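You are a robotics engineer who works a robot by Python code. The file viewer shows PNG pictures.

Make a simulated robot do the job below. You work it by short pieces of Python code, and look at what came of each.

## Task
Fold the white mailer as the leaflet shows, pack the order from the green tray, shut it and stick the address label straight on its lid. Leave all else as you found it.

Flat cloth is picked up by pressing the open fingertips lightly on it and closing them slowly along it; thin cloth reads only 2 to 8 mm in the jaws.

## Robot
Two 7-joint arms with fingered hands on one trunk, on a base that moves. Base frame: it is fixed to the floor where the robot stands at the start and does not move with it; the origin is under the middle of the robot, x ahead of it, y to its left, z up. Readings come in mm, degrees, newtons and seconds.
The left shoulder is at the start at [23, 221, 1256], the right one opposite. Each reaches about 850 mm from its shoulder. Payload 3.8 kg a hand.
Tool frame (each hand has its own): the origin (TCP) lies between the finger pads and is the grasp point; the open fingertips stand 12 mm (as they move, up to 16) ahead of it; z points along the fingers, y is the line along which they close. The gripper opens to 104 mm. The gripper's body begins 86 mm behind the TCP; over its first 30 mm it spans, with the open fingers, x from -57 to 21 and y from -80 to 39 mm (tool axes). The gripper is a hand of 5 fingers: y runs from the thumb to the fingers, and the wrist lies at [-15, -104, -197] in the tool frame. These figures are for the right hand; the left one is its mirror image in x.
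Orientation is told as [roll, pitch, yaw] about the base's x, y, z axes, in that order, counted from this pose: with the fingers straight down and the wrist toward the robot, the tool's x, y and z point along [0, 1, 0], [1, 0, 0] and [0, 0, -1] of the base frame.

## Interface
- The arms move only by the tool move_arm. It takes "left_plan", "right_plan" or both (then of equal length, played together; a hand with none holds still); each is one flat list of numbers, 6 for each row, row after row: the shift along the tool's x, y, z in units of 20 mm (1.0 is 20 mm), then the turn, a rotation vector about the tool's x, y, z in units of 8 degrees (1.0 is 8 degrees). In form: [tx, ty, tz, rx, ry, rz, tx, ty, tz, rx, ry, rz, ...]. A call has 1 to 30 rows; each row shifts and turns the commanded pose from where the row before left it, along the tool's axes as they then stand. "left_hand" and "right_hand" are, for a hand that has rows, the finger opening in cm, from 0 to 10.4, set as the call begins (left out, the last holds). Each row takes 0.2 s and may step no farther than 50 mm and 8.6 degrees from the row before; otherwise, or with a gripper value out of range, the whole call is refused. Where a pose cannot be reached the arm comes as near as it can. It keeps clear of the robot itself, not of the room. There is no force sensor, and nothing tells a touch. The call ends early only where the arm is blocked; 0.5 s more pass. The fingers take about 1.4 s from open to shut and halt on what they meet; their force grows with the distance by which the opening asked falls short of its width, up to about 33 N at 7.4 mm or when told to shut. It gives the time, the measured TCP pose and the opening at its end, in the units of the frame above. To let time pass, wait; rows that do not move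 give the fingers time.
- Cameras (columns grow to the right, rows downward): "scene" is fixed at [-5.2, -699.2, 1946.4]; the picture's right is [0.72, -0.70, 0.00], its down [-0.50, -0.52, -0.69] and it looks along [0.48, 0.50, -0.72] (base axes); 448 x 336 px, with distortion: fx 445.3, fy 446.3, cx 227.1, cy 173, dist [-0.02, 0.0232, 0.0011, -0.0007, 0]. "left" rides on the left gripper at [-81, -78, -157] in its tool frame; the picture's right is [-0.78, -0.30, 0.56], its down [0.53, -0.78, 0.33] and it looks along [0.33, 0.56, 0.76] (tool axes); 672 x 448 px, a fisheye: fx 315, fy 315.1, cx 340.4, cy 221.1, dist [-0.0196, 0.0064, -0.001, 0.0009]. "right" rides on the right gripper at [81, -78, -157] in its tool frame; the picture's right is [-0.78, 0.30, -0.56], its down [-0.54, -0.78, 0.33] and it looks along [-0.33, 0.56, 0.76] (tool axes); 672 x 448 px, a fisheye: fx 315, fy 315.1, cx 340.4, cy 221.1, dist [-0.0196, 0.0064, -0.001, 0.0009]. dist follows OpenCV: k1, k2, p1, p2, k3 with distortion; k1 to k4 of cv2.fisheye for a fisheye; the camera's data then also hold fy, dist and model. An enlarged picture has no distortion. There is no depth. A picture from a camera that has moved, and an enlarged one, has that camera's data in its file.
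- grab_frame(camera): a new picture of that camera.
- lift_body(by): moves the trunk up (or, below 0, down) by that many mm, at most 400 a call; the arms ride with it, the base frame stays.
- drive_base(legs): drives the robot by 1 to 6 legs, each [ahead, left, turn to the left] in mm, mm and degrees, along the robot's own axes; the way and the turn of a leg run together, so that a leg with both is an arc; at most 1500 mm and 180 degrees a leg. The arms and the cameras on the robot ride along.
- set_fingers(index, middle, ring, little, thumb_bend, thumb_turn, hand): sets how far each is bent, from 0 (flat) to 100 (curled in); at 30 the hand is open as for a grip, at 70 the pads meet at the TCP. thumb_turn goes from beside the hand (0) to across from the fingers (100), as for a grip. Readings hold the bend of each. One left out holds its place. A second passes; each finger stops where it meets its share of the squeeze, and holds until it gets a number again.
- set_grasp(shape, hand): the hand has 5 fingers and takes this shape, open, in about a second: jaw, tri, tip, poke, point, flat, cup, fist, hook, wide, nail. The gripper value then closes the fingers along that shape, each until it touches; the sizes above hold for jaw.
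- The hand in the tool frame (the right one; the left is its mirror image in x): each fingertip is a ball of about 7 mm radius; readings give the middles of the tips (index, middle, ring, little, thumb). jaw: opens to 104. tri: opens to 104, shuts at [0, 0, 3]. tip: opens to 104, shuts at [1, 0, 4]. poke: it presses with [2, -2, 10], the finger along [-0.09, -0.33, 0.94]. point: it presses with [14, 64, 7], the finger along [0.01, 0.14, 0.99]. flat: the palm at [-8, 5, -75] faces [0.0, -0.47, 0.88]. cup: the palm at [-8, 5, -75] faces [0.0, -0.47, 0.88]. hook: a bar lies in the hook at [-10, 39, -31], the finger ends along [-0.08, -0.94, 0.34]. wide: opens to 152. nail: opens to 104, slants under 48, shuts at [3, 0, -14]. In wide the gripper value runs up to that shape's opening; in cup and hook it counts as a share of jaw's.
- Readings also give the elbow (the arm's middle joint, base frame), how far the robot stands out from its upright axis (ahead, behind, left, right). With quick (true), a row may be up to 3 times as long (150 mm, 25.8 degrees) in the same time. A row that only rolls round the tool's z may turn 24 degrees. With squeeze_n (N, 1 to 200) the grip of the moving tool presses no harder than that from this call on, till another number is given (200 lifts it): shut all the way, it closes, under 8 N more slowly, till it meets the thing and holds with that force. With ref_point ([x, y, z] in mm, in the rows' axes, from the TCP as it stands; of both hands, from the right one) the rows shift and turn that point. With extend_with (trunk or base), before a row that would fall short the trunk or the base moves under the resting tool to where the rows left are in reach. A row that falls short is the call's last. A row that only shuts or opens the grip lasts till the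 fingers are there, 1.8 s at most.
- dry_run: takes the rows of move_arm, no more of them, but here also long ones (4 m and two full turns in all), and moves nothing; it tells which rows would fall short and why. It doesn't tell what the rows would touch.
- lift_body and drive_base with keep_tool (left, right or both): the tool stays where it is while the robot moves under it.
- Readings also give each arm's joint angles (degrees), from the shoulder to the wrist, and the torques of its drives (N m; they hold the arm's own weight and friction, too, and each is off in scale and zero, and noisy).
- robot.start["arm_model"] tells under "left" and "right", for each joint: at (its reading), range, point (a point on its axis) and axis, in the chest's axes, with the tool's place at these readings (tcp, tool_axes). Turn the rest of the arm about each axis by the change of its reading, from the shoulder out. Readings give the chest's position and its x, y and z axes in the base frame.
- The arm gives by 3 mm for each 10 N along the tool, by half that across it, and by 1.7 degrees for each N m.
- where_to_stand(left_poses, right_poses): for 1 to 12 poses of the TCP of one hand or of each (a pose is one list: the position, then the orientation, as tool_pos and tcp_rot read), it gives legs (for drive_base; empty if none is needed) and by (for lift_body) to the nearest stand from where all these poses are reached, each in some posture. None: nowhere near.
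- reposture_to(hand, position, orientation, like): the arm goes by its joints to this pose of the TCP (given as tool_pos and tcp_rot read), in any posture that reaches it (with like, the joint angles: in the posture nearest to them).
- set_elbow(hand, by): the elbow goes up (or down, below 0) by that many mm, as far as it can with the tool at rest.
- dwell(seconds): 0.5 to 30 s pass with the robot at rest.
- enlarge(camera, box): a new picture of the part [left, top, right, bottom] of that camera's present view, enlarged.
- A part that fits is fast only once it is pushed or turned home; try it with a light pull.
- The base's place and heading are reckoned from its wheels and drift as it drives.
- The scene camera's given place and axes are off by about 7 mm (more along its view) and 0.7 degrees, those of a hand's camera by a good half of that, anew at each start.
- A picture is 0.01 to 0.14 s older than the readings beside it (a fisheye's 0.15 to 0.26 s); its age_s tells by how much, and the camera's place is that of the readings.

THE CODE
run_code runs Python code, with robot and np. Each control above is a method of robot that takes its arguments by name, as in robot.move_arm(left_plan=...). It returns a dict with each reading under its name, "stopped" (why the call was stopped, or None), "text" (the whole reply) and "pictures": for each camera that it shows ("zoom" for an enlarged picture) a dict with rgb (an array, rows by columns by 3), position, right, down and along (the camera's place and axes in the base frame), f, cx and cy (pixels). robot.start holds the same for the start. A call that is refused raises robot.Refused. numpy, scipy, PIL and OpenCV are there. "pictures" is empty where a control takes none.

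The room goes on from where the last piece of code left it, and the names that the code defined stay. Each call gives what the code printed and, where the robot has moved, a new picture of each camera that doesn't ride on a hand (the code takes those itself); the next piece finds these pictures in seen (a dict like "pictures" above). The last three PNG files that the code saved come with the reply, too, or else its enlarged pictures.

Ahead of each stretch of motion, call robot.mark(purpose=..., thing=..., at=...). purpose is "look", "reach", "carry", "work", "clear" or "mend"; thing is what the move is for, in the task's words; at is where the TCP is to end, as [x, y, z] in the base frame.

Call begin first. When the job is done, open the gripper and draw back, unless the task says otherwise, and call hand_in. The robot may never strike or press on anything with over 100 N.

Request:
begin()

```text
The code runs in /workdir/runs/start0.
t: 0.0
left_tool_pos: [521.4, -18.1, 1085.5]
left_tcp_rot: [-0.1, 0.0, 0.0]
left_finger_gap: 103.5
left_shape: jaw
left_bend: [30.0, 30.0, 30.0, 30.0, 30.0, 97.0]
left_fingertips: [[-5.9, 58.3, 3.0], [11.0, 58.9, 3.4], [28.8, 59.9, 0.3], [43.3, 57.5, -18.7], [-0.6, -58.5, 1.5]]
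left_joint angles: [61.5, 10.2, -50.9, 97.4, 23.9, -103.0, 53.2]
left_joint torques: [15.83, -1.83, 5.84, 2.27, -0.74, 0.77, -0.02]
left_elbow: [282.6, 250.2, 1120.8]
right_tool_pos: [385.6, -454.7, 1044.0]
right_tcp_rot: [-0.1, 0.0, -0.1]
right_finger_gap: 103.7
right_shape: jaw
right_bend: [30.0, 30.0, 30.0, 30.0, 30.0, 97.0]
right_fingertips: [[6.5, 57.8, 3.3], [-10.9, 59.3, 4.2], [-27.7, 58.2, 0.0], [-43.5, 56.6, -19.1], [-0.7, -58.8, 1.5]]
right_joint angles: [-3.7, 146.6, -37.7, 120.9, 41.2, 8.9, 90.8]
right_joint torques: [8.4, 9.36, 1.91, -4.03, 0.08, -0.18, 0.12]
right_elbow: [75.0, -396.6, 1485.6]
trunk travel left (down, up): [-329.0, 128.0]
robot x, y, heading: [-1.9, -1.3, -0.0]
stands out: [598.0, 316.0, 318.0, 517.0]
chest position: [-17.6, 0.5, 1257.4]
chest axes: [[0.999, 0.0, -0.0447], [0.0, 1.0, 0.0001], [0.0447, -0.0001, 0.999]]
at 0 s; pictures: scene
```

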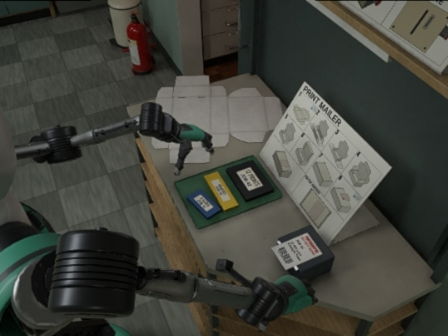

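```python
from PIL import Image
import json
def sv(p,name,scale=1):
    im=Image.fromarray(p['rgb'].astype('uint8'))
    if scale!=1: im=im.resize((int(im.width*scale),int(im.height*scale)),Image.LANCZOS)
    im.save(name)
print(robot.start.keys())
print(robot.start['text'])
print(robot.start['arm_model'])
r=robot.enlarge(camera='scene',box=[255,70,405,250])
print(r['text'])
p=r['pictures']['zoom']; print({k:v for k,v in p.items() if k!='rgb'}, p['rgb'].shape)
sv(p,'a.png')
r=robot.grab_frame(camera='left'); sv(r['pictures']['left'],'b.png')
r=robot.grab_frame(camera='right'); sv(r['pictures']['right'],'c.png')
```

```text
dict_keys(['stopped', 'text', 't', 'left_tool_pos', 'left_tcp_rot', 'left_finger_gap', 'left_shape', 'left_bend', 'left_fingertips', 'left_joint angles', 'left_joint torques', 'left_elbow', 'right_tool_pos', 'right_tcp_rot', 'right_finger_gap', 'right_shape', 'right_bend', 'right_fingertips', 'right_joint angles', 'right_joint torques', 'right_elbow', 'trunk travel left (down, up)', 'robot x, y, heading', 'stands out', 'chest position', 'chest axes', 'pictures', 'arm_model'])
t: 0.0
left_tool_pos: [521.4, -18.1, 1085.5]
left_tcp_rot: [-0.1, 0.0, 0.0]
left_finger_gap: 103.5
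left_shape: jaw
left_bend: [30.0, 30.0, 30.0, 30.0, 30.0, 97.0]
left_fingertips: [[-5.9, 58.3, 3.0], [11.0, 58.9, 3.4], [28.8, 59.9, 0.3], [43.3, 57.5, -18.7], [-0.6, -58.5, 1.5]]
left_joint angles: [61.5, 10.2, -50.9, 97.4, 23.9, -103.0, 53.2]
left_joint torques: [15.83, -1.83, 5.84, 2.27, -0.74, 0.77, -0.02]
left_elbow: [282.6, 250.2, 1120.8]
right_tool_pos: [385.6, -454.7, 1044.0]
right_tcp_rot: [-0.1, 0.0, -0.1]
right_finger_gap: 103.7
right_shape: jaw
right_bend: [30.0, 30.0, 30.0, 30.0, 30.0, 97.0]
right_fingertips: [[6.5, 57.8, 3.3], [-10.9, 59.3, 4.2], [-27.7, 58.2, 0.0], [-43.5, 56.6, -19.1], [-0.7, -58.8, 1.5]]
right_joint angles: [-3.7, 146.6, -37.7, 120.9, 41.2, 8.9, 90.8]
right_joint torques: [8.4, 9.36, 1.91, -4.03, 0.08, -0.18, 0.12]
right_elbow: [75.0, -396.6, 1485.6]
trunk travel left (down, up): [-329.0, 128.0]
robot x, y, heading: [-1.9, -1.3, -0.0]
stands out: [598.0, 316.0, 318.0, 517.0]
chest position: [-17.6, 0.5, 1257.4]
chest axes: [[0.999, 0.0, -0.0447], [0.0, 1.0, 0.0001], [0.0447, -0.0001, 0.999]]
{'left': {'at': [61.54, 10.24, -50.88, 97.37, 23.88, -102.98, 53.17], 'range': [[-66.0, 170.0], [-23.0, 147.0], [-147.0, 147.0], [2.0, 144.0], [-164.0, 164.0], [-115.0, 115.0], [-172.0, 172.0]], 'point': [[39.8, 152.2, 0.2], [39.8, 221.2, 0.2], [115.6, 236.8, -40.8], [304.9, 250.5, -122.2], [364.1, 171.0, -76.9], [432.7, -2.9, 44.7], [467.7, -2.9, 2.3]], 'axis': [[0.0, -1.0, 0.0001], [0.4764, 0.0001, 0.8793], [-0.8652, -0.1777, 0.4688], [-0.271, -0.621, -0.7355], [-0.3074, 0.7799, -0.5452], [-0.6171, -0.5995, -0.5097], [-0.6369, 0.0, 0.771]], 'slides': [False, False, False, False, False, False, False], 'tcp': [545.8, -18.0, -147.7], 'tool_axes': [[-0.0001, 1.0, -0.0001], [0.999, 0.0001, 0.0446], [0.0446, -0.0001, -0.999]]}, 'right': {'at': [-3.69, 146.62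, -37.74, 120.92, 41.23, 8.91, 90.75], 'range': [[-66.0, 170.0], [-23.0, 147.0], [-147.0, 147.0], [2.0, 144.0], [-164.0, 164.0], [-115.0, 115.0], [-172.0, 172.0]], 'point': [[39.8, -152.0, 0.3], [39.8, -221.0, 0.3], [44.4, -269.2, 73.3], [78.1, -396.8, 232.2], [157.3, -434.8, 167.7], [298.1, -469.6, -1.8], [333.1, -469.6, -44.2]], 'axis': [[0.0, -1.0, 0.0001], [-0.9979, 0.0, 0.0641], [0.0535, -0.5502, 0.8333], [0.6388, 0.6603, 0.3949], [0.6309, -0.1558, -0.76], [0.7706, 0.0125, 0.6372], [0.6372, -0.001, -0.7707]], 'slides': [False, False, False, False, False, False, False], 'tcp': [411.3, -454.8, -194.2], 'tool_axes': [[0.0011, 1.0, -0.0003], [0.999, -0.0011, 0.0451], [0.0451, -0.0004, -0.999]]}}
1.85 times; it has an f, cx and cy of its own
{'position': array([  -5.2, -699.2, 1946.4]), 'right': array([ 0.7173, -0.6967,  0.    ]), 'down': array([-0.5021, -0.517 , -0.6932]), 'along': array([ 0.483 ,  0.4973, -0.7207]), 'f': 822.2, 'cx': 33.1, 'cy': 190.6, 'age_s': 0.036} (333, 448, 3)
at 0 s; pictures: a.png, b.png, c.png
```

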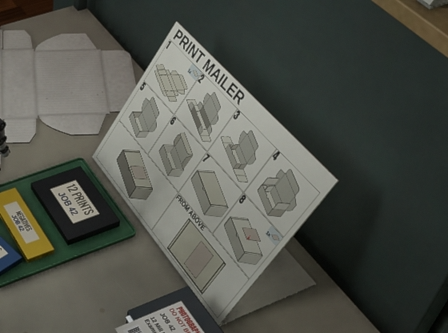

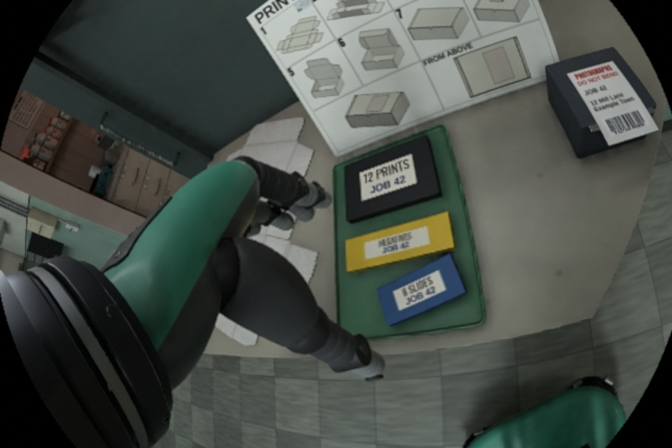

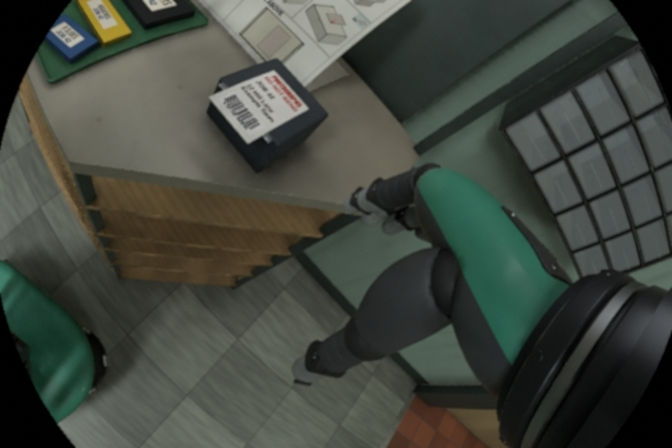

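```python
def zoom(cam,box,name=None,scale=1):
    r=robot.enlarge(camera=cam,box=box); p=r['pictures']['zoom']
    if name: sv(p,name,scale)
    print(r['text'],p['rgb'].shape)
    return p
z1=zoom('scene',[268,85,348,145],'a.png',2)
z2=zoom('scene',[305,120,395,188],'b.png',2)
z3=zoom('scene',[150,70,290,175],'c.png',2.3)
```

```text
5.53 times; it has an f, cx and cy of its own (333, 448, 3)
4.89 times; it has an f, cx and cy of its own (333, 448, 3)
3.17 times; it has an f, cx and cy of its own (333, 448, 3)
at 0 s; pictures: a.png, b.png, c.png
```

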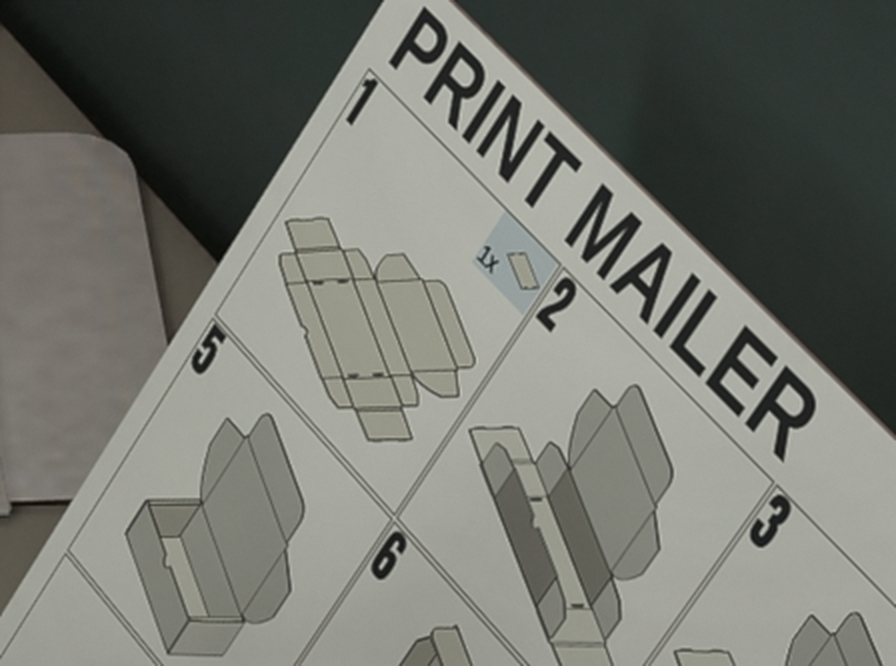

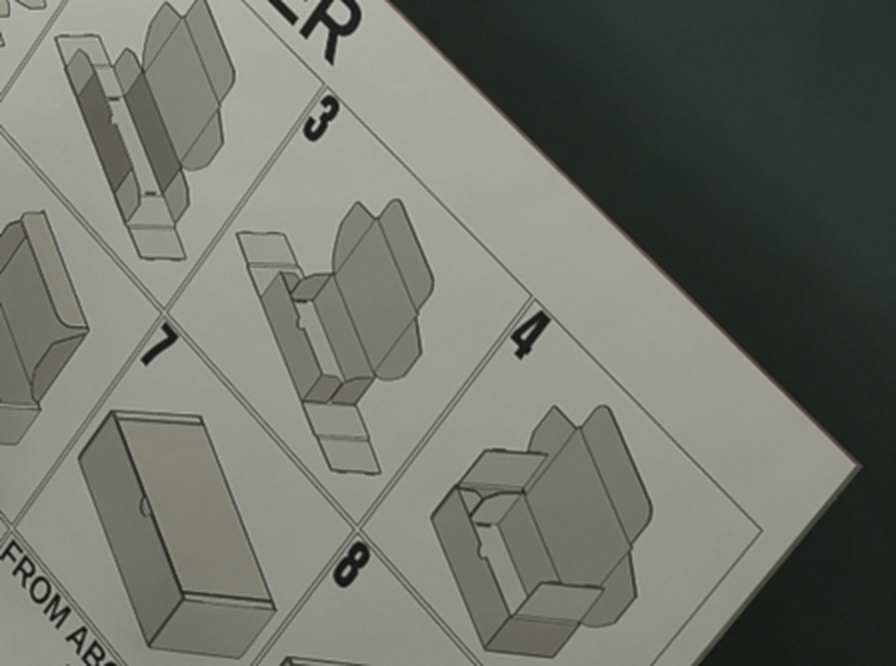

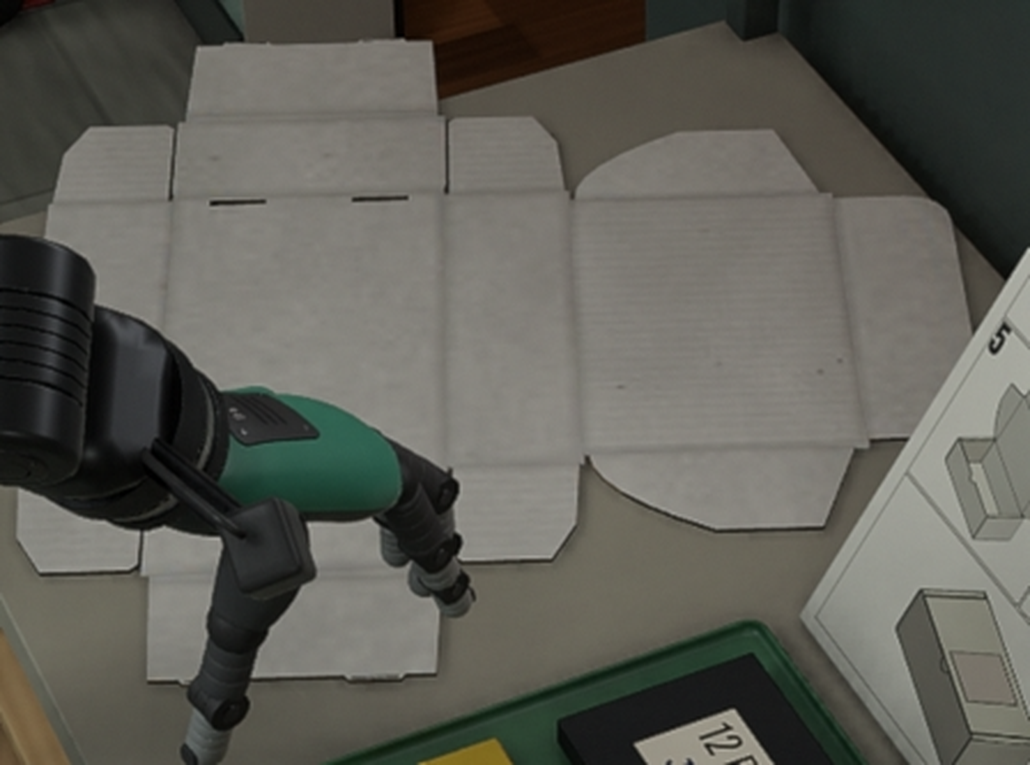

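```python
z4=zoom('scene',[260,115,340,185],'a.png',2)
z5=zoom('scene',[290,160,380,240],'b.png',2)
z6=zoom('left',[290,0,560,160],'c.png',1.5)
```

```text
4.75 times; it has an f, cx and cy of its own (333, 448, 3)
4.16 times; it has an f, cx and cy of its own (333, 448, 3)
1.64 times; it has an f, cx and cy of its own (672, 672, 3)
at 0 s; pictures: a.png, b.png, c.png
```

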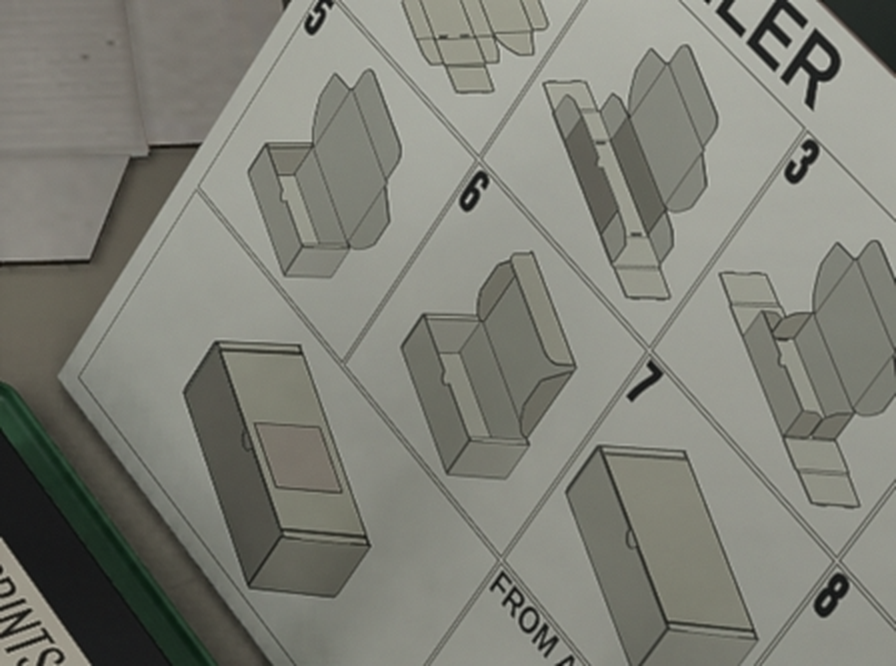

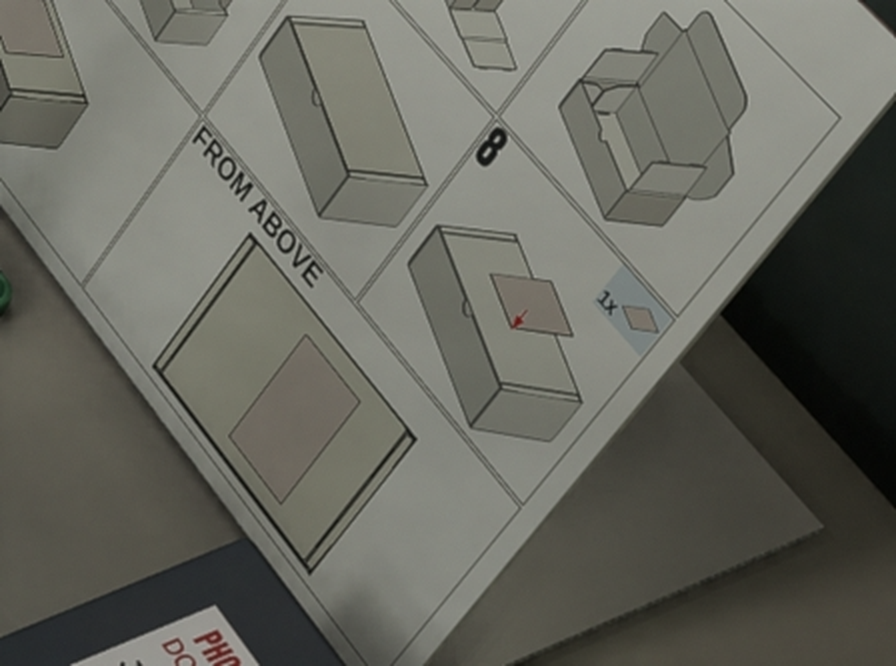

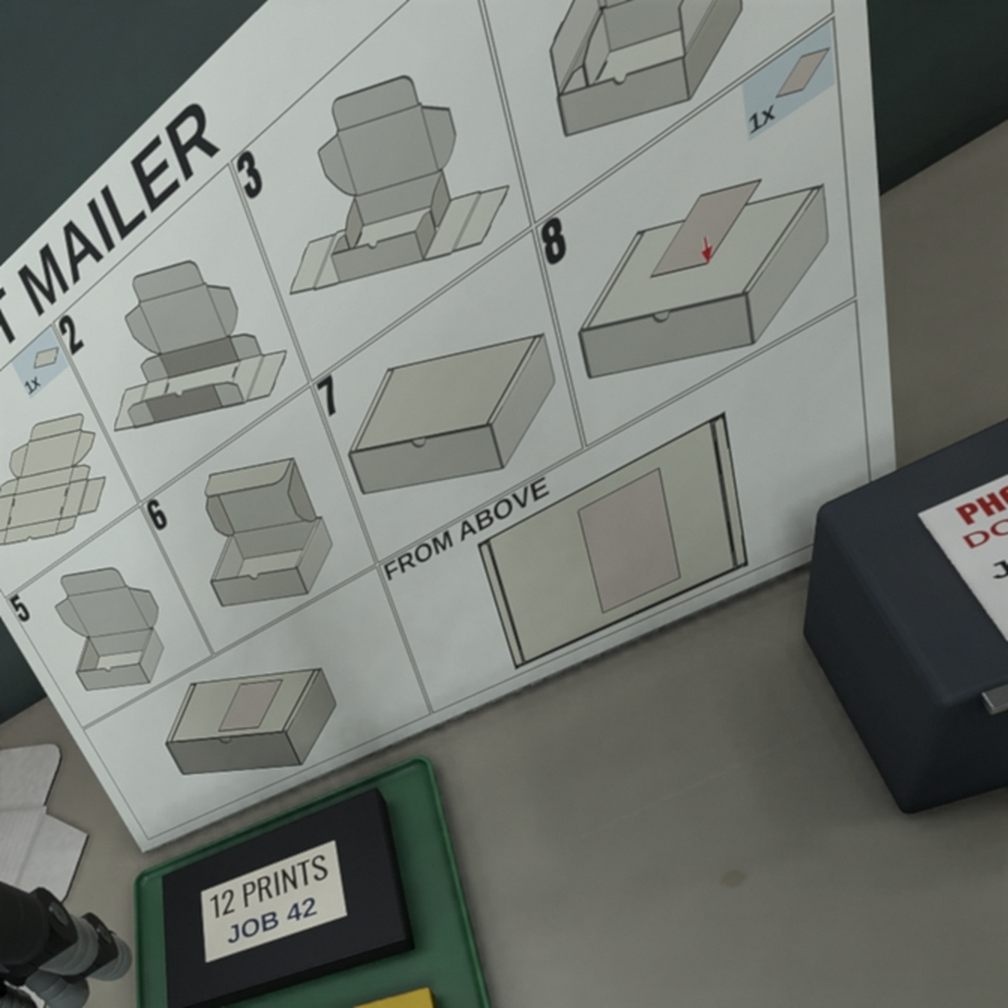

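```python
import cv2
from scipy.spatial.transform import Rotation as Rot
np.set_printoptions(precision=1,suppress=True,linewidth=160)
pl=robot.grab_frame(camera='left')['pictures']['left']
pr=robot.grab_frame(camera='right')['pictures']['right']
ps=robot.grab_frame(camera='scene')['pictures']['scene']
for p in (pl,pr,ps): print({k:v for k,v in p.items() if k!='rgb'})
def camR(p):
    R=np.array([p['right'],p['down'],p['along']],float).T
    u,s,vt=np.linalg.svd(R); return u@vt
def ray(p,uv):
    uv=np.array(uv,float).reshape(-1,1,2)
    K=np.array([[p['f'],0,p['cx']],[0,p.get('fy',p['f']),p['cy']],[0,0,1]])
    d=p.get('dist')
    if d is None: n=cv2.undistortPoints(uv,K,None)
    elif len(d)==4: n=cv2.fisheye.undistortPoints(uv,K,np.array(d,float))
    else: n=cv2.undistortPoints(uv,K,np.array(d,float))
    n=n.reshape(-1,2); v=np.c_[n,np.ones(len(n))]@camR(p).T
    return v/np.linalg.norm(v,axis=1)[:,None]
def proj(p,X):
    X=np.array(X,float).reshape(-1,3); c=(X-np.array(p['position']))@camR(p)
    d=p.get('dist'); f=p['f']; fy=p.get('fy',f)
    if d is not None and len(d)==4:
        r=np.hypot(c[:,0],c[:,1]); th=np.arctan2(r,c[:,2]); t2=th*th
        td=th*(1+d[0]*t2+d[1]*t2**2+d[2]*t2**3+d[3]*t2**4); s=td/np.maximum(r,1e-9)
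        x=c[:,0]*s;y=c[:,1]*s
    else:
        x=c[:,0]/c[:,2];y=c[:,1]/c[:,2]
        if d is not None:
            r2=x*x+y*y; k=1+d[0]*r2+d[1]*r2*r2+d[4]*r2**3
            x,y=x*k+2*d[2]*x*y+d[3]*(r2+2*x*x), y*k+d[2]*(r2+2*y*y)+2*d[3]*x*y
    return np.c_[x*f+p['cx'],y*fy+p['cy']]
def onz(p,uv,z):
    v=ray(p,uv); o=np.array(p['position'],float); t=(z-o[2])/v[:,2]
    return o+v*t[:,None]
def tri(*obs):
    A=np.zeros((3,3));b=np.zeros(3);L=[]
    for p,uv in obs:
        v=ray(p,uv)[0];o=np.array(p['position'],float);M=np.eye(3)-np.outer(v,v);A+=M;b+=M@o;L.append((M,o))
    X=np.linalg.solve(A,b)
    return X,[round(float(np.linalg.norm(M@(X-o))),1) for M,o in L]
za=zoom('scene',[165,140,295,238],'a.png',2)
zb=zoom('left',[310,100,510,350],'b.png',1.4)
zc=zoom('scene',[255,212,350,284],'c.png',2)
```

```text
{'position': array([ 443.8,  -98.2, 1241.1]), 'right': array([-0.3, -0.8, -0.6]), 'down': array([-0.8,  0.5, -0.3]), 'along': array([ 0.6,  0.3, -0.8]), 'f': 315.0, 'cx': 340.4, 'cy': 221.1, 'fy': 315.1, 'dist': array([-0.,  0., -0.,  0.]), 'model': 'fisheye', 'age_s': 0.233}
{'position': array([ 306.1, -373.8, 1199.7]), 'right': array([ 0.3, -0.8,  0.6]), 'down': array([-0.8, -0.5, -0.3]), 'along': array([ 0.6, -0.3, -0.8]), 'f': 315.0, 'cx': 340.4, 'cy': 221.1, 'fy': 315.1, 'dist': array([-0.,  0., -0.,  0.]), 'model': 'fisheye', 'age_s': 0.201}
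{'position': array([  -5.2, -699.2, 1946.4]), 'right': array([ 0.7, -0.7,  0. ]), 'down': array([-0.5, -0.5, -0.7]), 'along': array([ 0.5,  0.5, -0.7]), 'f': 445.3, 'cx': 227.1, 'cy': 173.0, 'fy': 446.3, 'dist': array([-0.,  0.,  0., -0.,  0.]), 'model': 'radial', 'age_s': 0.036}
3.40 times; it has an f, cx and cy of its own (333, 448, 3)
2.25 times; it has an f, cx and cy of its own (672, 672, 3)
4.63 times; it has an f, cx and cy of its own (333, 448, 3)
at 0 s; pictures: a.png, b.png, c.png
```

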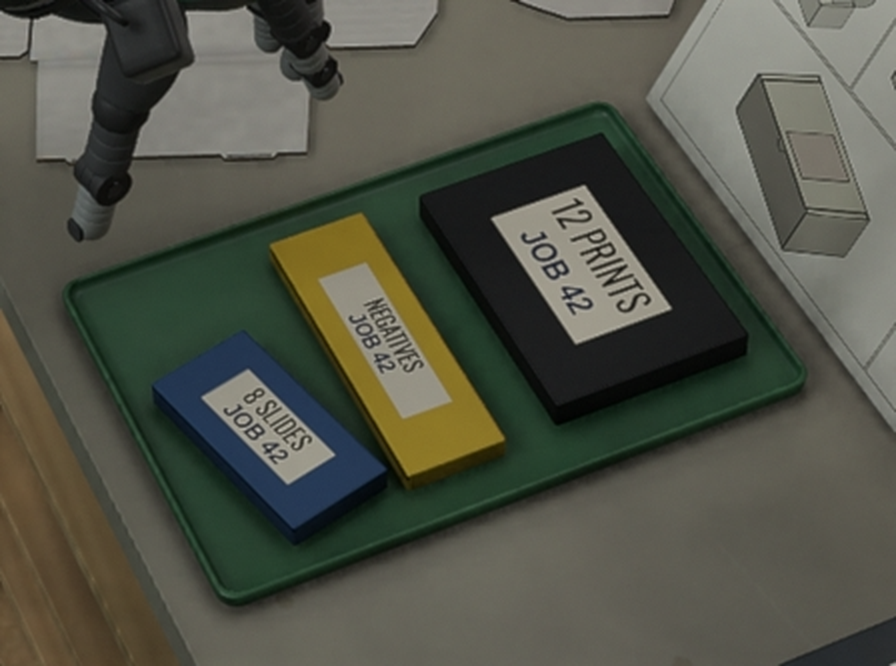

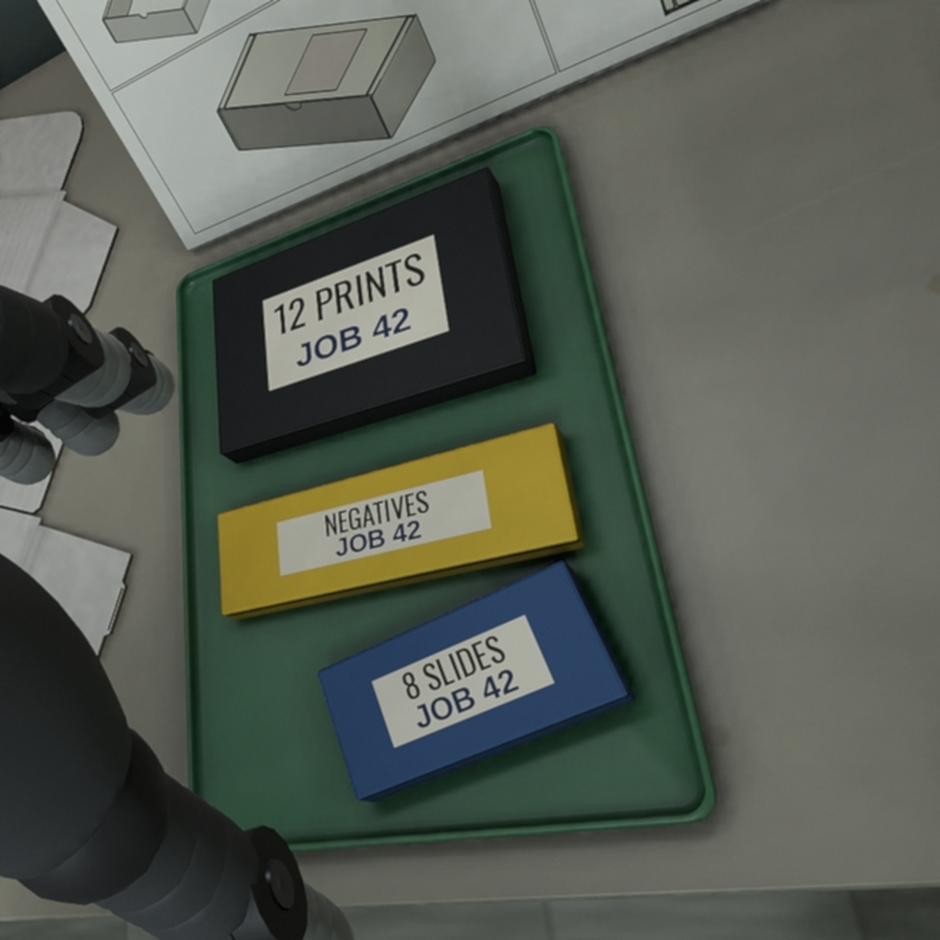

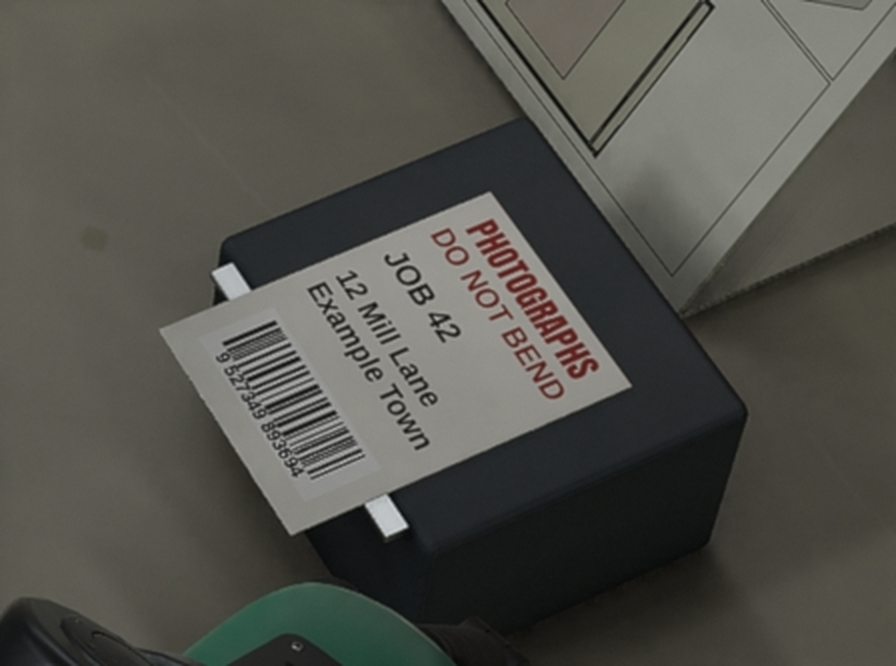

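```python
def A(x,y,s=2): return ((x+.5)/s-.5,(y+.5)/s-.5)
def B(x,y): return A(x,y,1.4)
pairs={'prints lab1':((585,185),(263,301)),'prints lab2':((671,309),(434,236)),'prints lab3':((576,343),(450,330)),'prints lab4':((491,217),(269,390)),
'prints c1':((603,134),(214,281)),'prints c2':((747,336),(489,168)),'prints c4':((420,197),(222,452)),
'neg1':((361,213),(219,515)),'neg2':((504,440),(554,424)),'neg3':((409,477),(581,543)),'neg4':((271,246),(223,614)),
'sl1':((245,331),(319,672)),'sl2':((387,470),(563,561)),'sl3':((294,529),(629,693)),'sl4':((153,385),(358,797)),
'blank':((307,152),(132,554)),'leaf':((648,101),(190,249)),'lidwing':((668,15),(117,228))}
for k,(a,b) in pairs.items():
    print(k,*tri((za,A(*a)),(zb,B(*b))))
zd=zoom('right',[190,40,350,190],'a.png',1.4)
ze=zoom('left',[530,30,672,170],'b.png',1.4)
```

```text
prints lab1 [788.3   9.  861.1] [8.0, 8.0]
prints lab2 [751.6 -81.2 869. ] [7.9, 7.9]
prints lab3 [699.4 -66.7 874.6] [7.9, 7.9]
prints lab4 [733.3  22.4 868.5] [8.0, 8.0]
prints c1 [827.6  32.1 853.7] [7.8, 7.8]
prints c2 [ 765.8 -117.5  868.1] [7.5, 7.5]
prints c4 [717.6  56.7 869.2] [7.7, 7.7]
neg1 [684.3  65.8 875.9] [8.0, 8.0]
neg2 [633.8 -83.2 875.1] [7.1, 7.1]
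neg3 [584.5 -70.1 880.8] [7.4, 7.4]
neg4 [625.8  66.9 898.7] [7.0, 7.0]
sl1 [580.6  34.1 902. ] [6.2, 6.2]
sl2 [580.2 -61.4 882.7] [6.4, 6.4]
sl3 [526.8 -59.  887.6] [5.2, 5.2]
sl4 [529.9  36.8 905.1] [4.0, 4.0]
blank [703.2 126.  861.3] [8.5, 8.5]
leaf [875.7  43.4 837.4] [7.6, 7.6]
lidwing [942.   87.9 828. ] [7.2, 7.2]
3.36 times; it has an f, cx and cy of its own (672, 672, 3)
1.09 times; it has an f, cx and cy of its own (672, 672, 3)
at 0 s; pictures: a.png, b.png
```

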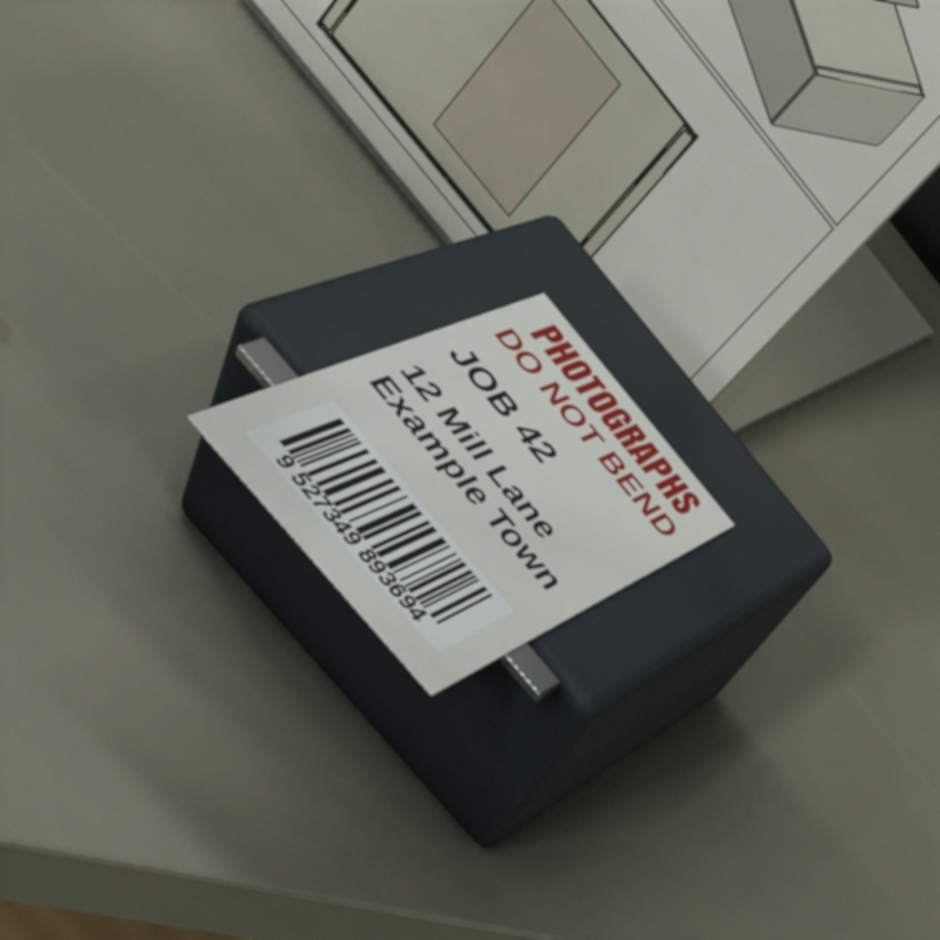

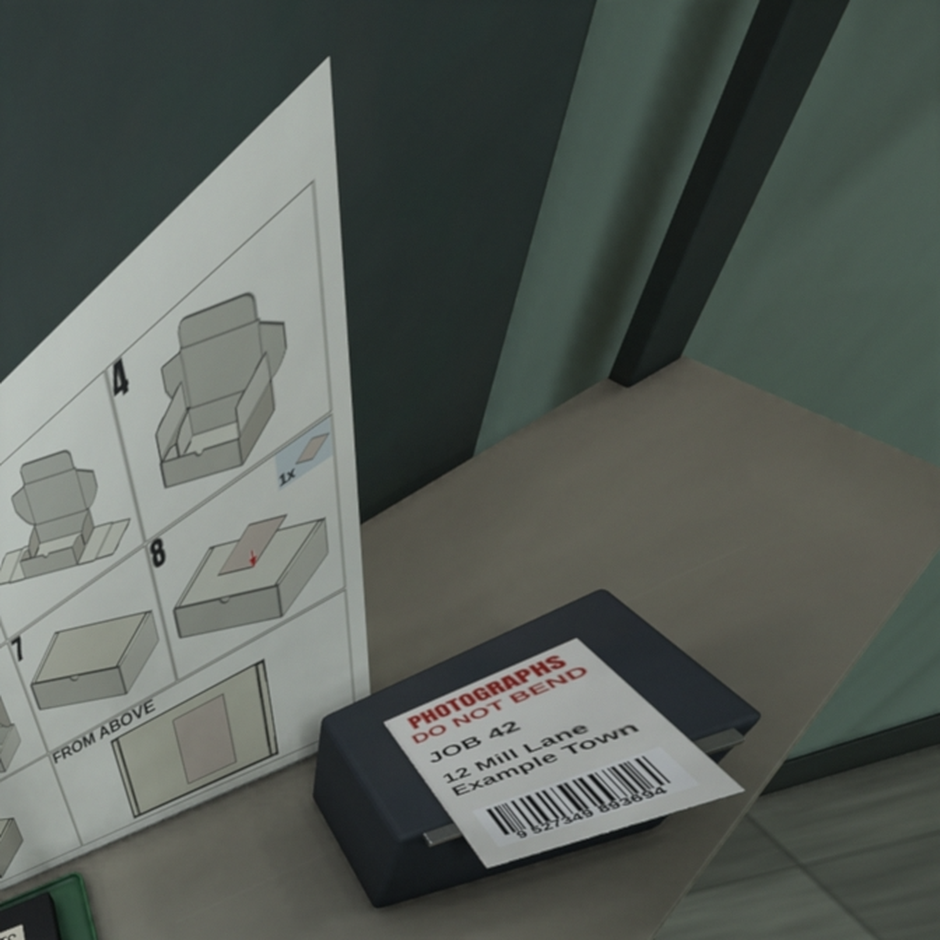

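```python
zf=zoom('right',[25,0,215,100],'a.png',1.4)
zg=zoom('left',[430,160,672,360],'b.png',1.4)
zh=zoom('scene',[180,200,448,336],'c.png',2.2)
```

```text
1.25 times; it has an f, cx and cy of its own (672, 672, 3)
0.86 times; it has an f, cx and cy of its own (672, 672, 3)
1.66 times; it has an f, cx and cy of its own (333, 448, 3)
at 0 s; pictures: a.png, b.png, c.png
```

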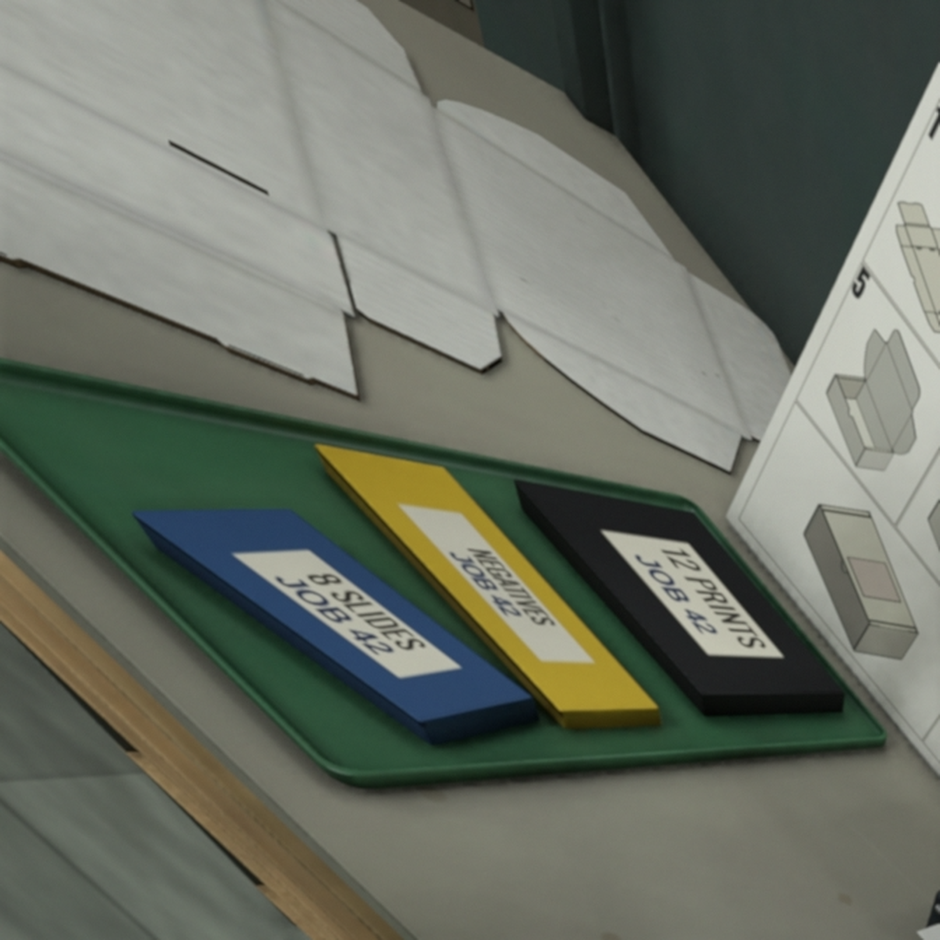

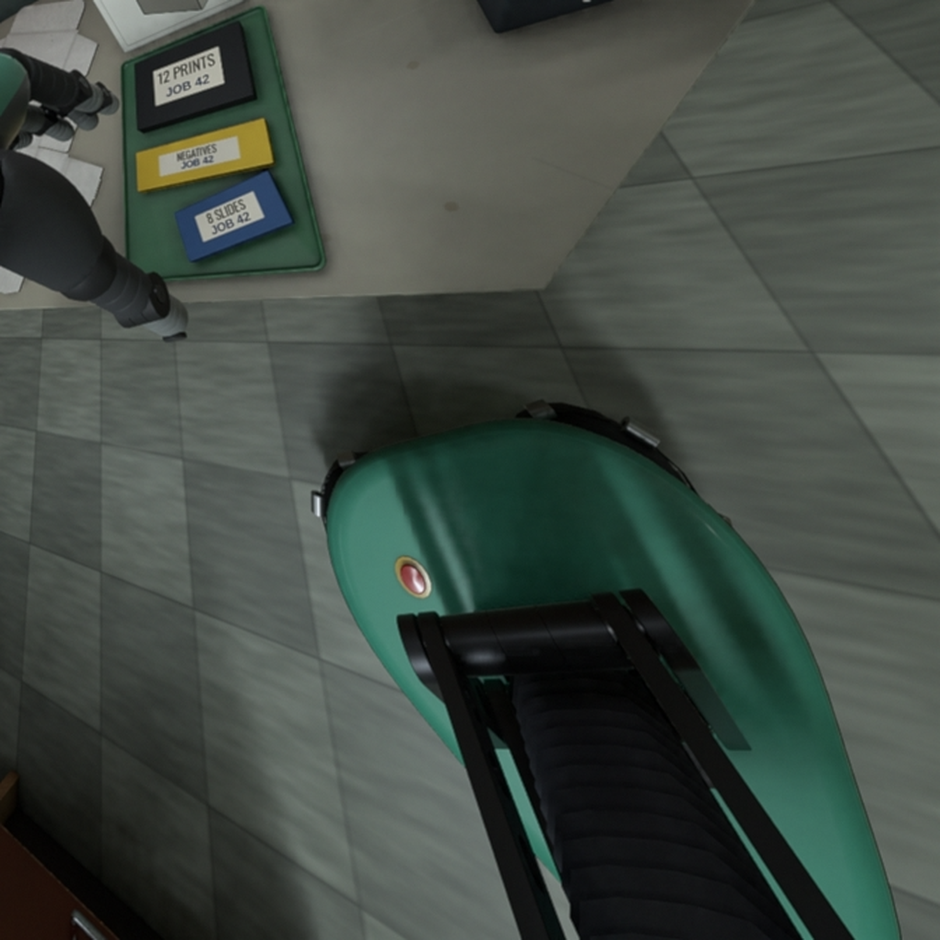

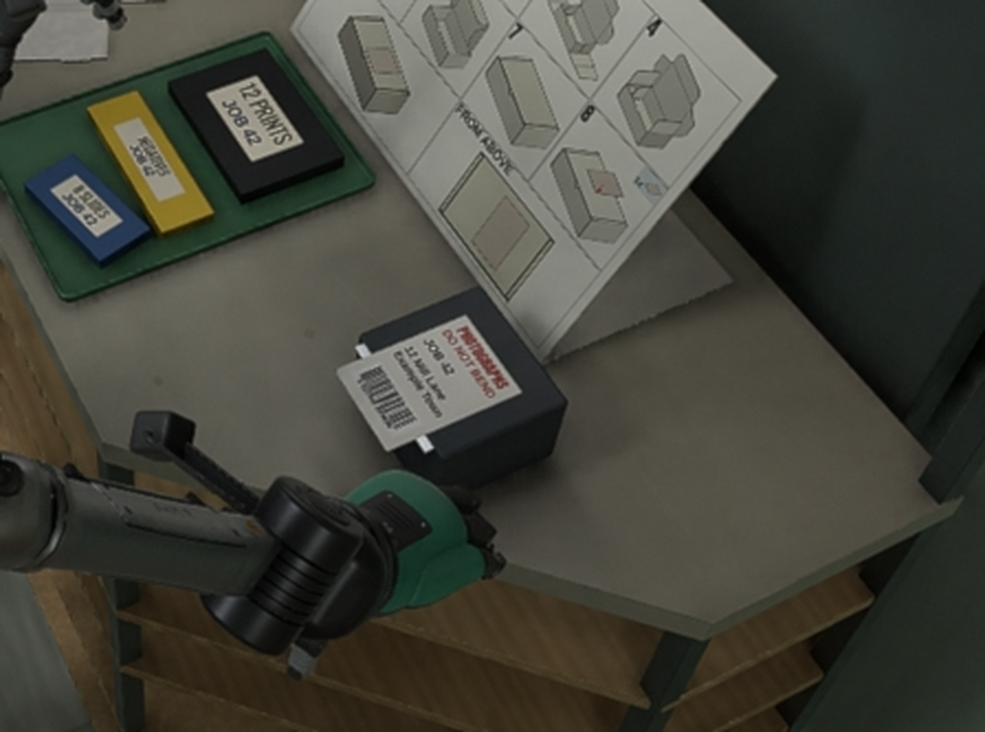

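```python
from scipy.optimize import least_squares
CAL={'scene':np.zeros(6),'left':np.zeros(6),'right':np.zeros(6)}
# mount errors expressed in the tool frame (hand cams) or base frame (scene)
R0=np.array([[0,1,0],[1,0,0],[0,0,-1.]]).T
def rpy2R(rpy): return Rot.from_euler('xyz',rpy,degrees=True).as_matrix()@R0
def R2rpy(R): return Rot.from_matrix(R@R0.T).as_euler('xyz',degrees=True)
ST=robot.start
def tag(p,cam,st=None):
    p['cam']=cam
    if cam!='scene':
        st=st or ST
        p['Rt']=rpy2R(st[cam+'_tcp_rot']); p['Pt']=np.array(st[cam+'_tool_pos'],float)
    else: p['Rt']=np.eye(3)
    return p
for p in (z1,z2,z3,z4,z5,za,zc,zh,ps): tag(p,'scene')
for p in (z6,zb,ze,zg,pl): tag(p,'left')
for p in (zd,zf,pr): tag(p,'right')
def cor(p,cal=None):
    c=(cal or CAL)[p['cam']]; q=dict(p); Rt=p['Rt']
    dR=Rot.from_rotvec(Rt@np.radians(c[3:])).as_matrix(); R=dR@camR(p)
    q['position']=np.array(p['position'])+Rt@c[:3]; q['right'],q['down'],q['along']=R.T
    return q
OBS={}
def ob(name,p,uv): OBS.setdefault(name,[]).append((p,np.array(uv,float)))
for k,(a,b) in pairs.items(): ob(k,za,A(*a)); ob(k,zb,B(*b))
for k,v in {'prints lab1':(673,537),'prints lab2':(784,657),'prints lab3':(707,655),'prints lab4':(602,531),'prints c2':(843,694),'prints c4':(517,481),
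 'neg1':(444,467),'neg2':(659,709),'neg3':(563,712),'neg4':(316,446),'sl1':(292,510),'sl2':(535,700),'sl3':(423,723),'sl4':(135,513),'blank':(357,395),'leaf':(727,518),'lidwing':(733,470)}.items(): ob(k,zf,B(*v))
for k,(s,r_,l) in {'L1':((490,192),(545,293),(385,721)),'L2':((632,385),(735,524),(578,639)),'L3':((292,535),(431,696),(744,791)),'L4':((160,330),(188,416),(486,867))}.items():
    ob(k,zc,A(*s)); ob(k,zd,B(*r_)); ob(k,ze,B(*l))
ob('leafTR',z2,A(860,465)); ob('leafTR',ze,B(329,57))
ob('spot',zc,A(95,237)); ob('spot',z6,A(733,879,1.5)); ob('spot',zf,B(845,899))
ob('spot2',zh,A(158,381,2.2)); ob('spot2',zg,B(451,207))
ob('tabc',zh,A(102,445,2.2)); ob('tabc',zg,B(543,289))
ob('fa1',z5,A(307,336)); ob('fa1',z6,A(579,510,1.5))
ob('fa2',z5,A(359,402)); ob('fa2',z6,A(660,468,1.5)); ob('fa2',zd,B(619,85))
ob('fa3',z5,A(281,503)); ob('fa3',z6,A(680,577,1.5)); ob('fa3',zd,B(509,215))
ob('fa4',z5,A(230,437)); ob('fa4',z6,A(604,612,1.5)); ob('fa4',zd,B(434,123))
ob('stand',z5,A(822,526)); ob('stand',zd,B(933,333))
KNOWN={}
TABLE=['blank','lidwing','spot','spot2','tabc']
TOFF={'blank':2.5,'lidwing':2.5}
def bundle(verbose=True):
    global CAL,PT,ZT
    names=[k for k in OBS if k not in KNOWN]
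    X0=np.array([tri(*[(cor(p),uv) for p,uv in OBS[k]])[0] for k in names])
    cams=['scene','left','right']
    def un(x): return {c:x[6*i:6*i+6] for i,c in enumerate(cams)},x[18],dict(zip(names,x[19:].reshape(-1,3)))
    def res(x):
        cal,zt,P=un(x); r=[]; cache={}
        for k in OBS:
            X=KNOWN[k] if k in KNOWN else P[k]
            for p,uv in OBS[k]:
                if id(p) not in cache: cache[id(p)]=cor(p,cal)
                q=cache[id(p)]
                sig=max(0.8,q['f']/900) if k not in KNOWN else max(2,q['f']/250)
                r+=list((proj(q,X)[0]-uv)/sig)
            if k in TABLE: r.append((X[2]-zt-TOFF.get(k,0))/1.0)
        for c,(sp,sr) in zip(cams,[(5,.45),(2.5,.25),(2.5,.25)]):
            r+=list(cal[c][:3]/sp)+list(cal[c][3:]/sr)
        return np.array(r)
    x0=np.r_[np.concatenate([CAL[c] for c in cams]),870,X0.ravel()]
    s=least_squares(res,x0,loss='soft_l1',f_scale=2.)
    CAL,ZT,PT=un(s.x)
    if verbose:
        print('cost',s.cost,'ZT',ZT)
        for c in cams: print(c,np.array2string(CAL[c],precision=2))
        for k in names: print(k,PT[k],[round(float(np.linalg.norm(proj(cor(p),PT[k])[0]-uv)),1) for p,uv in OBS[k]])
bundle()
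```

```text
cost 31.8050733961249 ZT 844.3591650341448
scene [ 0.21 -2.67  0.12 -0.13  0.67  0.25]
left [ 0.24 -1.7   2.01  0.   -0.02  0.07]
right [ 0.41  1.64 -1.97 -0.12  0.06  0.13]
prints lab1 [765.9   2.5 870.1] [3.4, 1.2, 6.6]
prints lab2 [742.  -82.6 864.6] [0.1, 0.2, 0.3]
prints lab3 [692.8 -66.6 865.3] [0.8, 0.6, 1.1]
prints lab4 [724.   20.6 863.5] [0.7, 0.2, 0.2]
prints c1 [806.5  24.1 861.4] [0.2, 0.0]
prints c2 [ 755.7 -118.7  864. ] [0.3, 0.4, 0.8]
prints c4 [709.3  55.4 863.5] [0.9, 0.1, 0.1]
neg1 [682.1  70.2 860.2] [0.1, 0.2, 0.3]
neg2 [631.2 -81.6 859.5] [0.6, 0.1, 0.1]
neg3 [583.4 -66.7 859.5] [1.1, 1.6, 1.8]
neg4 [636.3  86.8 858.6] [0.7, 0.2, 0.3]
sl1 [588.5  52.  861.6] [0.7, 0.3, 0.3]
sl2 [579.7 -57.2 860.1] [0.6, 0.2, 0.3]
sl3 [525.9 -53.7 861.7] [0.7, 0.1, 0.1]
sl4 [535.8  56.7 861.4] [0.5, 0.2, 0.1]
blank [699.5 130.6 847. ] [0.5, 0.3, 0.3]
leaf [849.1  33.2 849.7] [0.7, 0.1, 0.2]
lidwing [907.5  72.  846.8] [0.3, 1.0, 1.5]
L1 [ 662.5 -323.5  921.7] [1.1, 0.3, 0.5]
L2 [ 637.9 -395.7  921.6] [0.2, 0.8, 0.7]
L3 [ 529.4 -359.4  921. ] [0.5, 0.2, 0.3]
L4 [ 554.2 -286.7  921.1] [0.9, 0.5, 0.7]
leafTR [ 859.1 -416.1 1111.3] [0.1, 0.0]
spot [ 605.9 -217.4  844.8] [1.0, 0.2, 0.2]
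spot2 [ 486.1 -164.   844.4] [0.1, 0.1]
tabc [ 416.9 -174.3  843.8] [1.1, 0.3]
fa1 [ 785.7 -267.   911.6] [0.3, 0.0]
fa2 [ 773.9 -299.5  912. ] [0.4, 0.0, 0.1]
fa3 [ 750.1 -291.2  866.9] [0.5, 0.2, 0.3]
fa4 [ 760.5 -258.5  867.4] [0.5, 0.2, 0.2]
stand [ 897.  -429.4  847.6] [1.2, 0.3]
at 0 s; pictures: none, as the robot has not moved
```

```python
from PIL import ImageDraw
def ortho(p,z,xr,yr,res=1.0,grid=50,name=None,O=None,ex=None,ey=None,extra=None):
    # picture: up = +x(ex), left = +y(ey)
    q=cor(p)
    xs=np.arange(xr[1],xr[0],-res); ys=np.arange(yr[1],yr[0],-res)
    XX,YY=np.meshgrid(xs,ys,indexing='ij')
    O=np.array([0,0,z]) if O is None else np.array(O,float); ex=np.array([1,0,0.]) if ex is None else np.array(ex); ey=np.array([0,1,0.]) if ey is None else np.array(ey)
    P=O+XX.reshape(-1,1)*ex+YY.reshape(-1,1)*ey
    uv=proj(q,P).astype('float32').reshape(len(xs),len(ys),2)
    im=cv2.remap(p['rgb'].astype('uint8'),uv[...,0],uv[...,1],cv2.INTER_CUBIC)
    im=Image.fromarray(im); d=ImageDraw.Draw(im,'RGBA')
    if grid:
        for x in np.arange(np.ceil(xr[0]/grid)*grid,xr[1],grid):
            r=(xr[1]-x)/res; d.line([(0,r),(im.width,r)],fill=(255,255,0,60)); d.text((2,r),str(int(x)),fill=(255,255,0,255))
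        for y in np.arange(np.ceil(yr[0]/grid)*grid,yr[1],grid):
            c=(yr[1]-y)/res; d.line([(c,0),(c,im.height)],fill=(255,255,0,60)); d.text((c+2,2),str(int(y)),fill=(255,255,0,255))
    if name: im.save(name)
    return im
def Z(cam,box,name=None,scale=1,st=None):
    p=robot.enlarge(camera=cam,box=box)['pictures']['zoom']; tag(p,cam,st)
    if name: sv(p,name,scale)
    return p
zw=Z('scene',[115,65,448,325])
ortho(ps,844.4,(300,1200),(-800,800),1.4,100,'a.png')
ortho(z3,847,(450,1100),(0,750),0.7,50,'b.png')
```

```text
at 0 s; pictures: a.png, b.png
```

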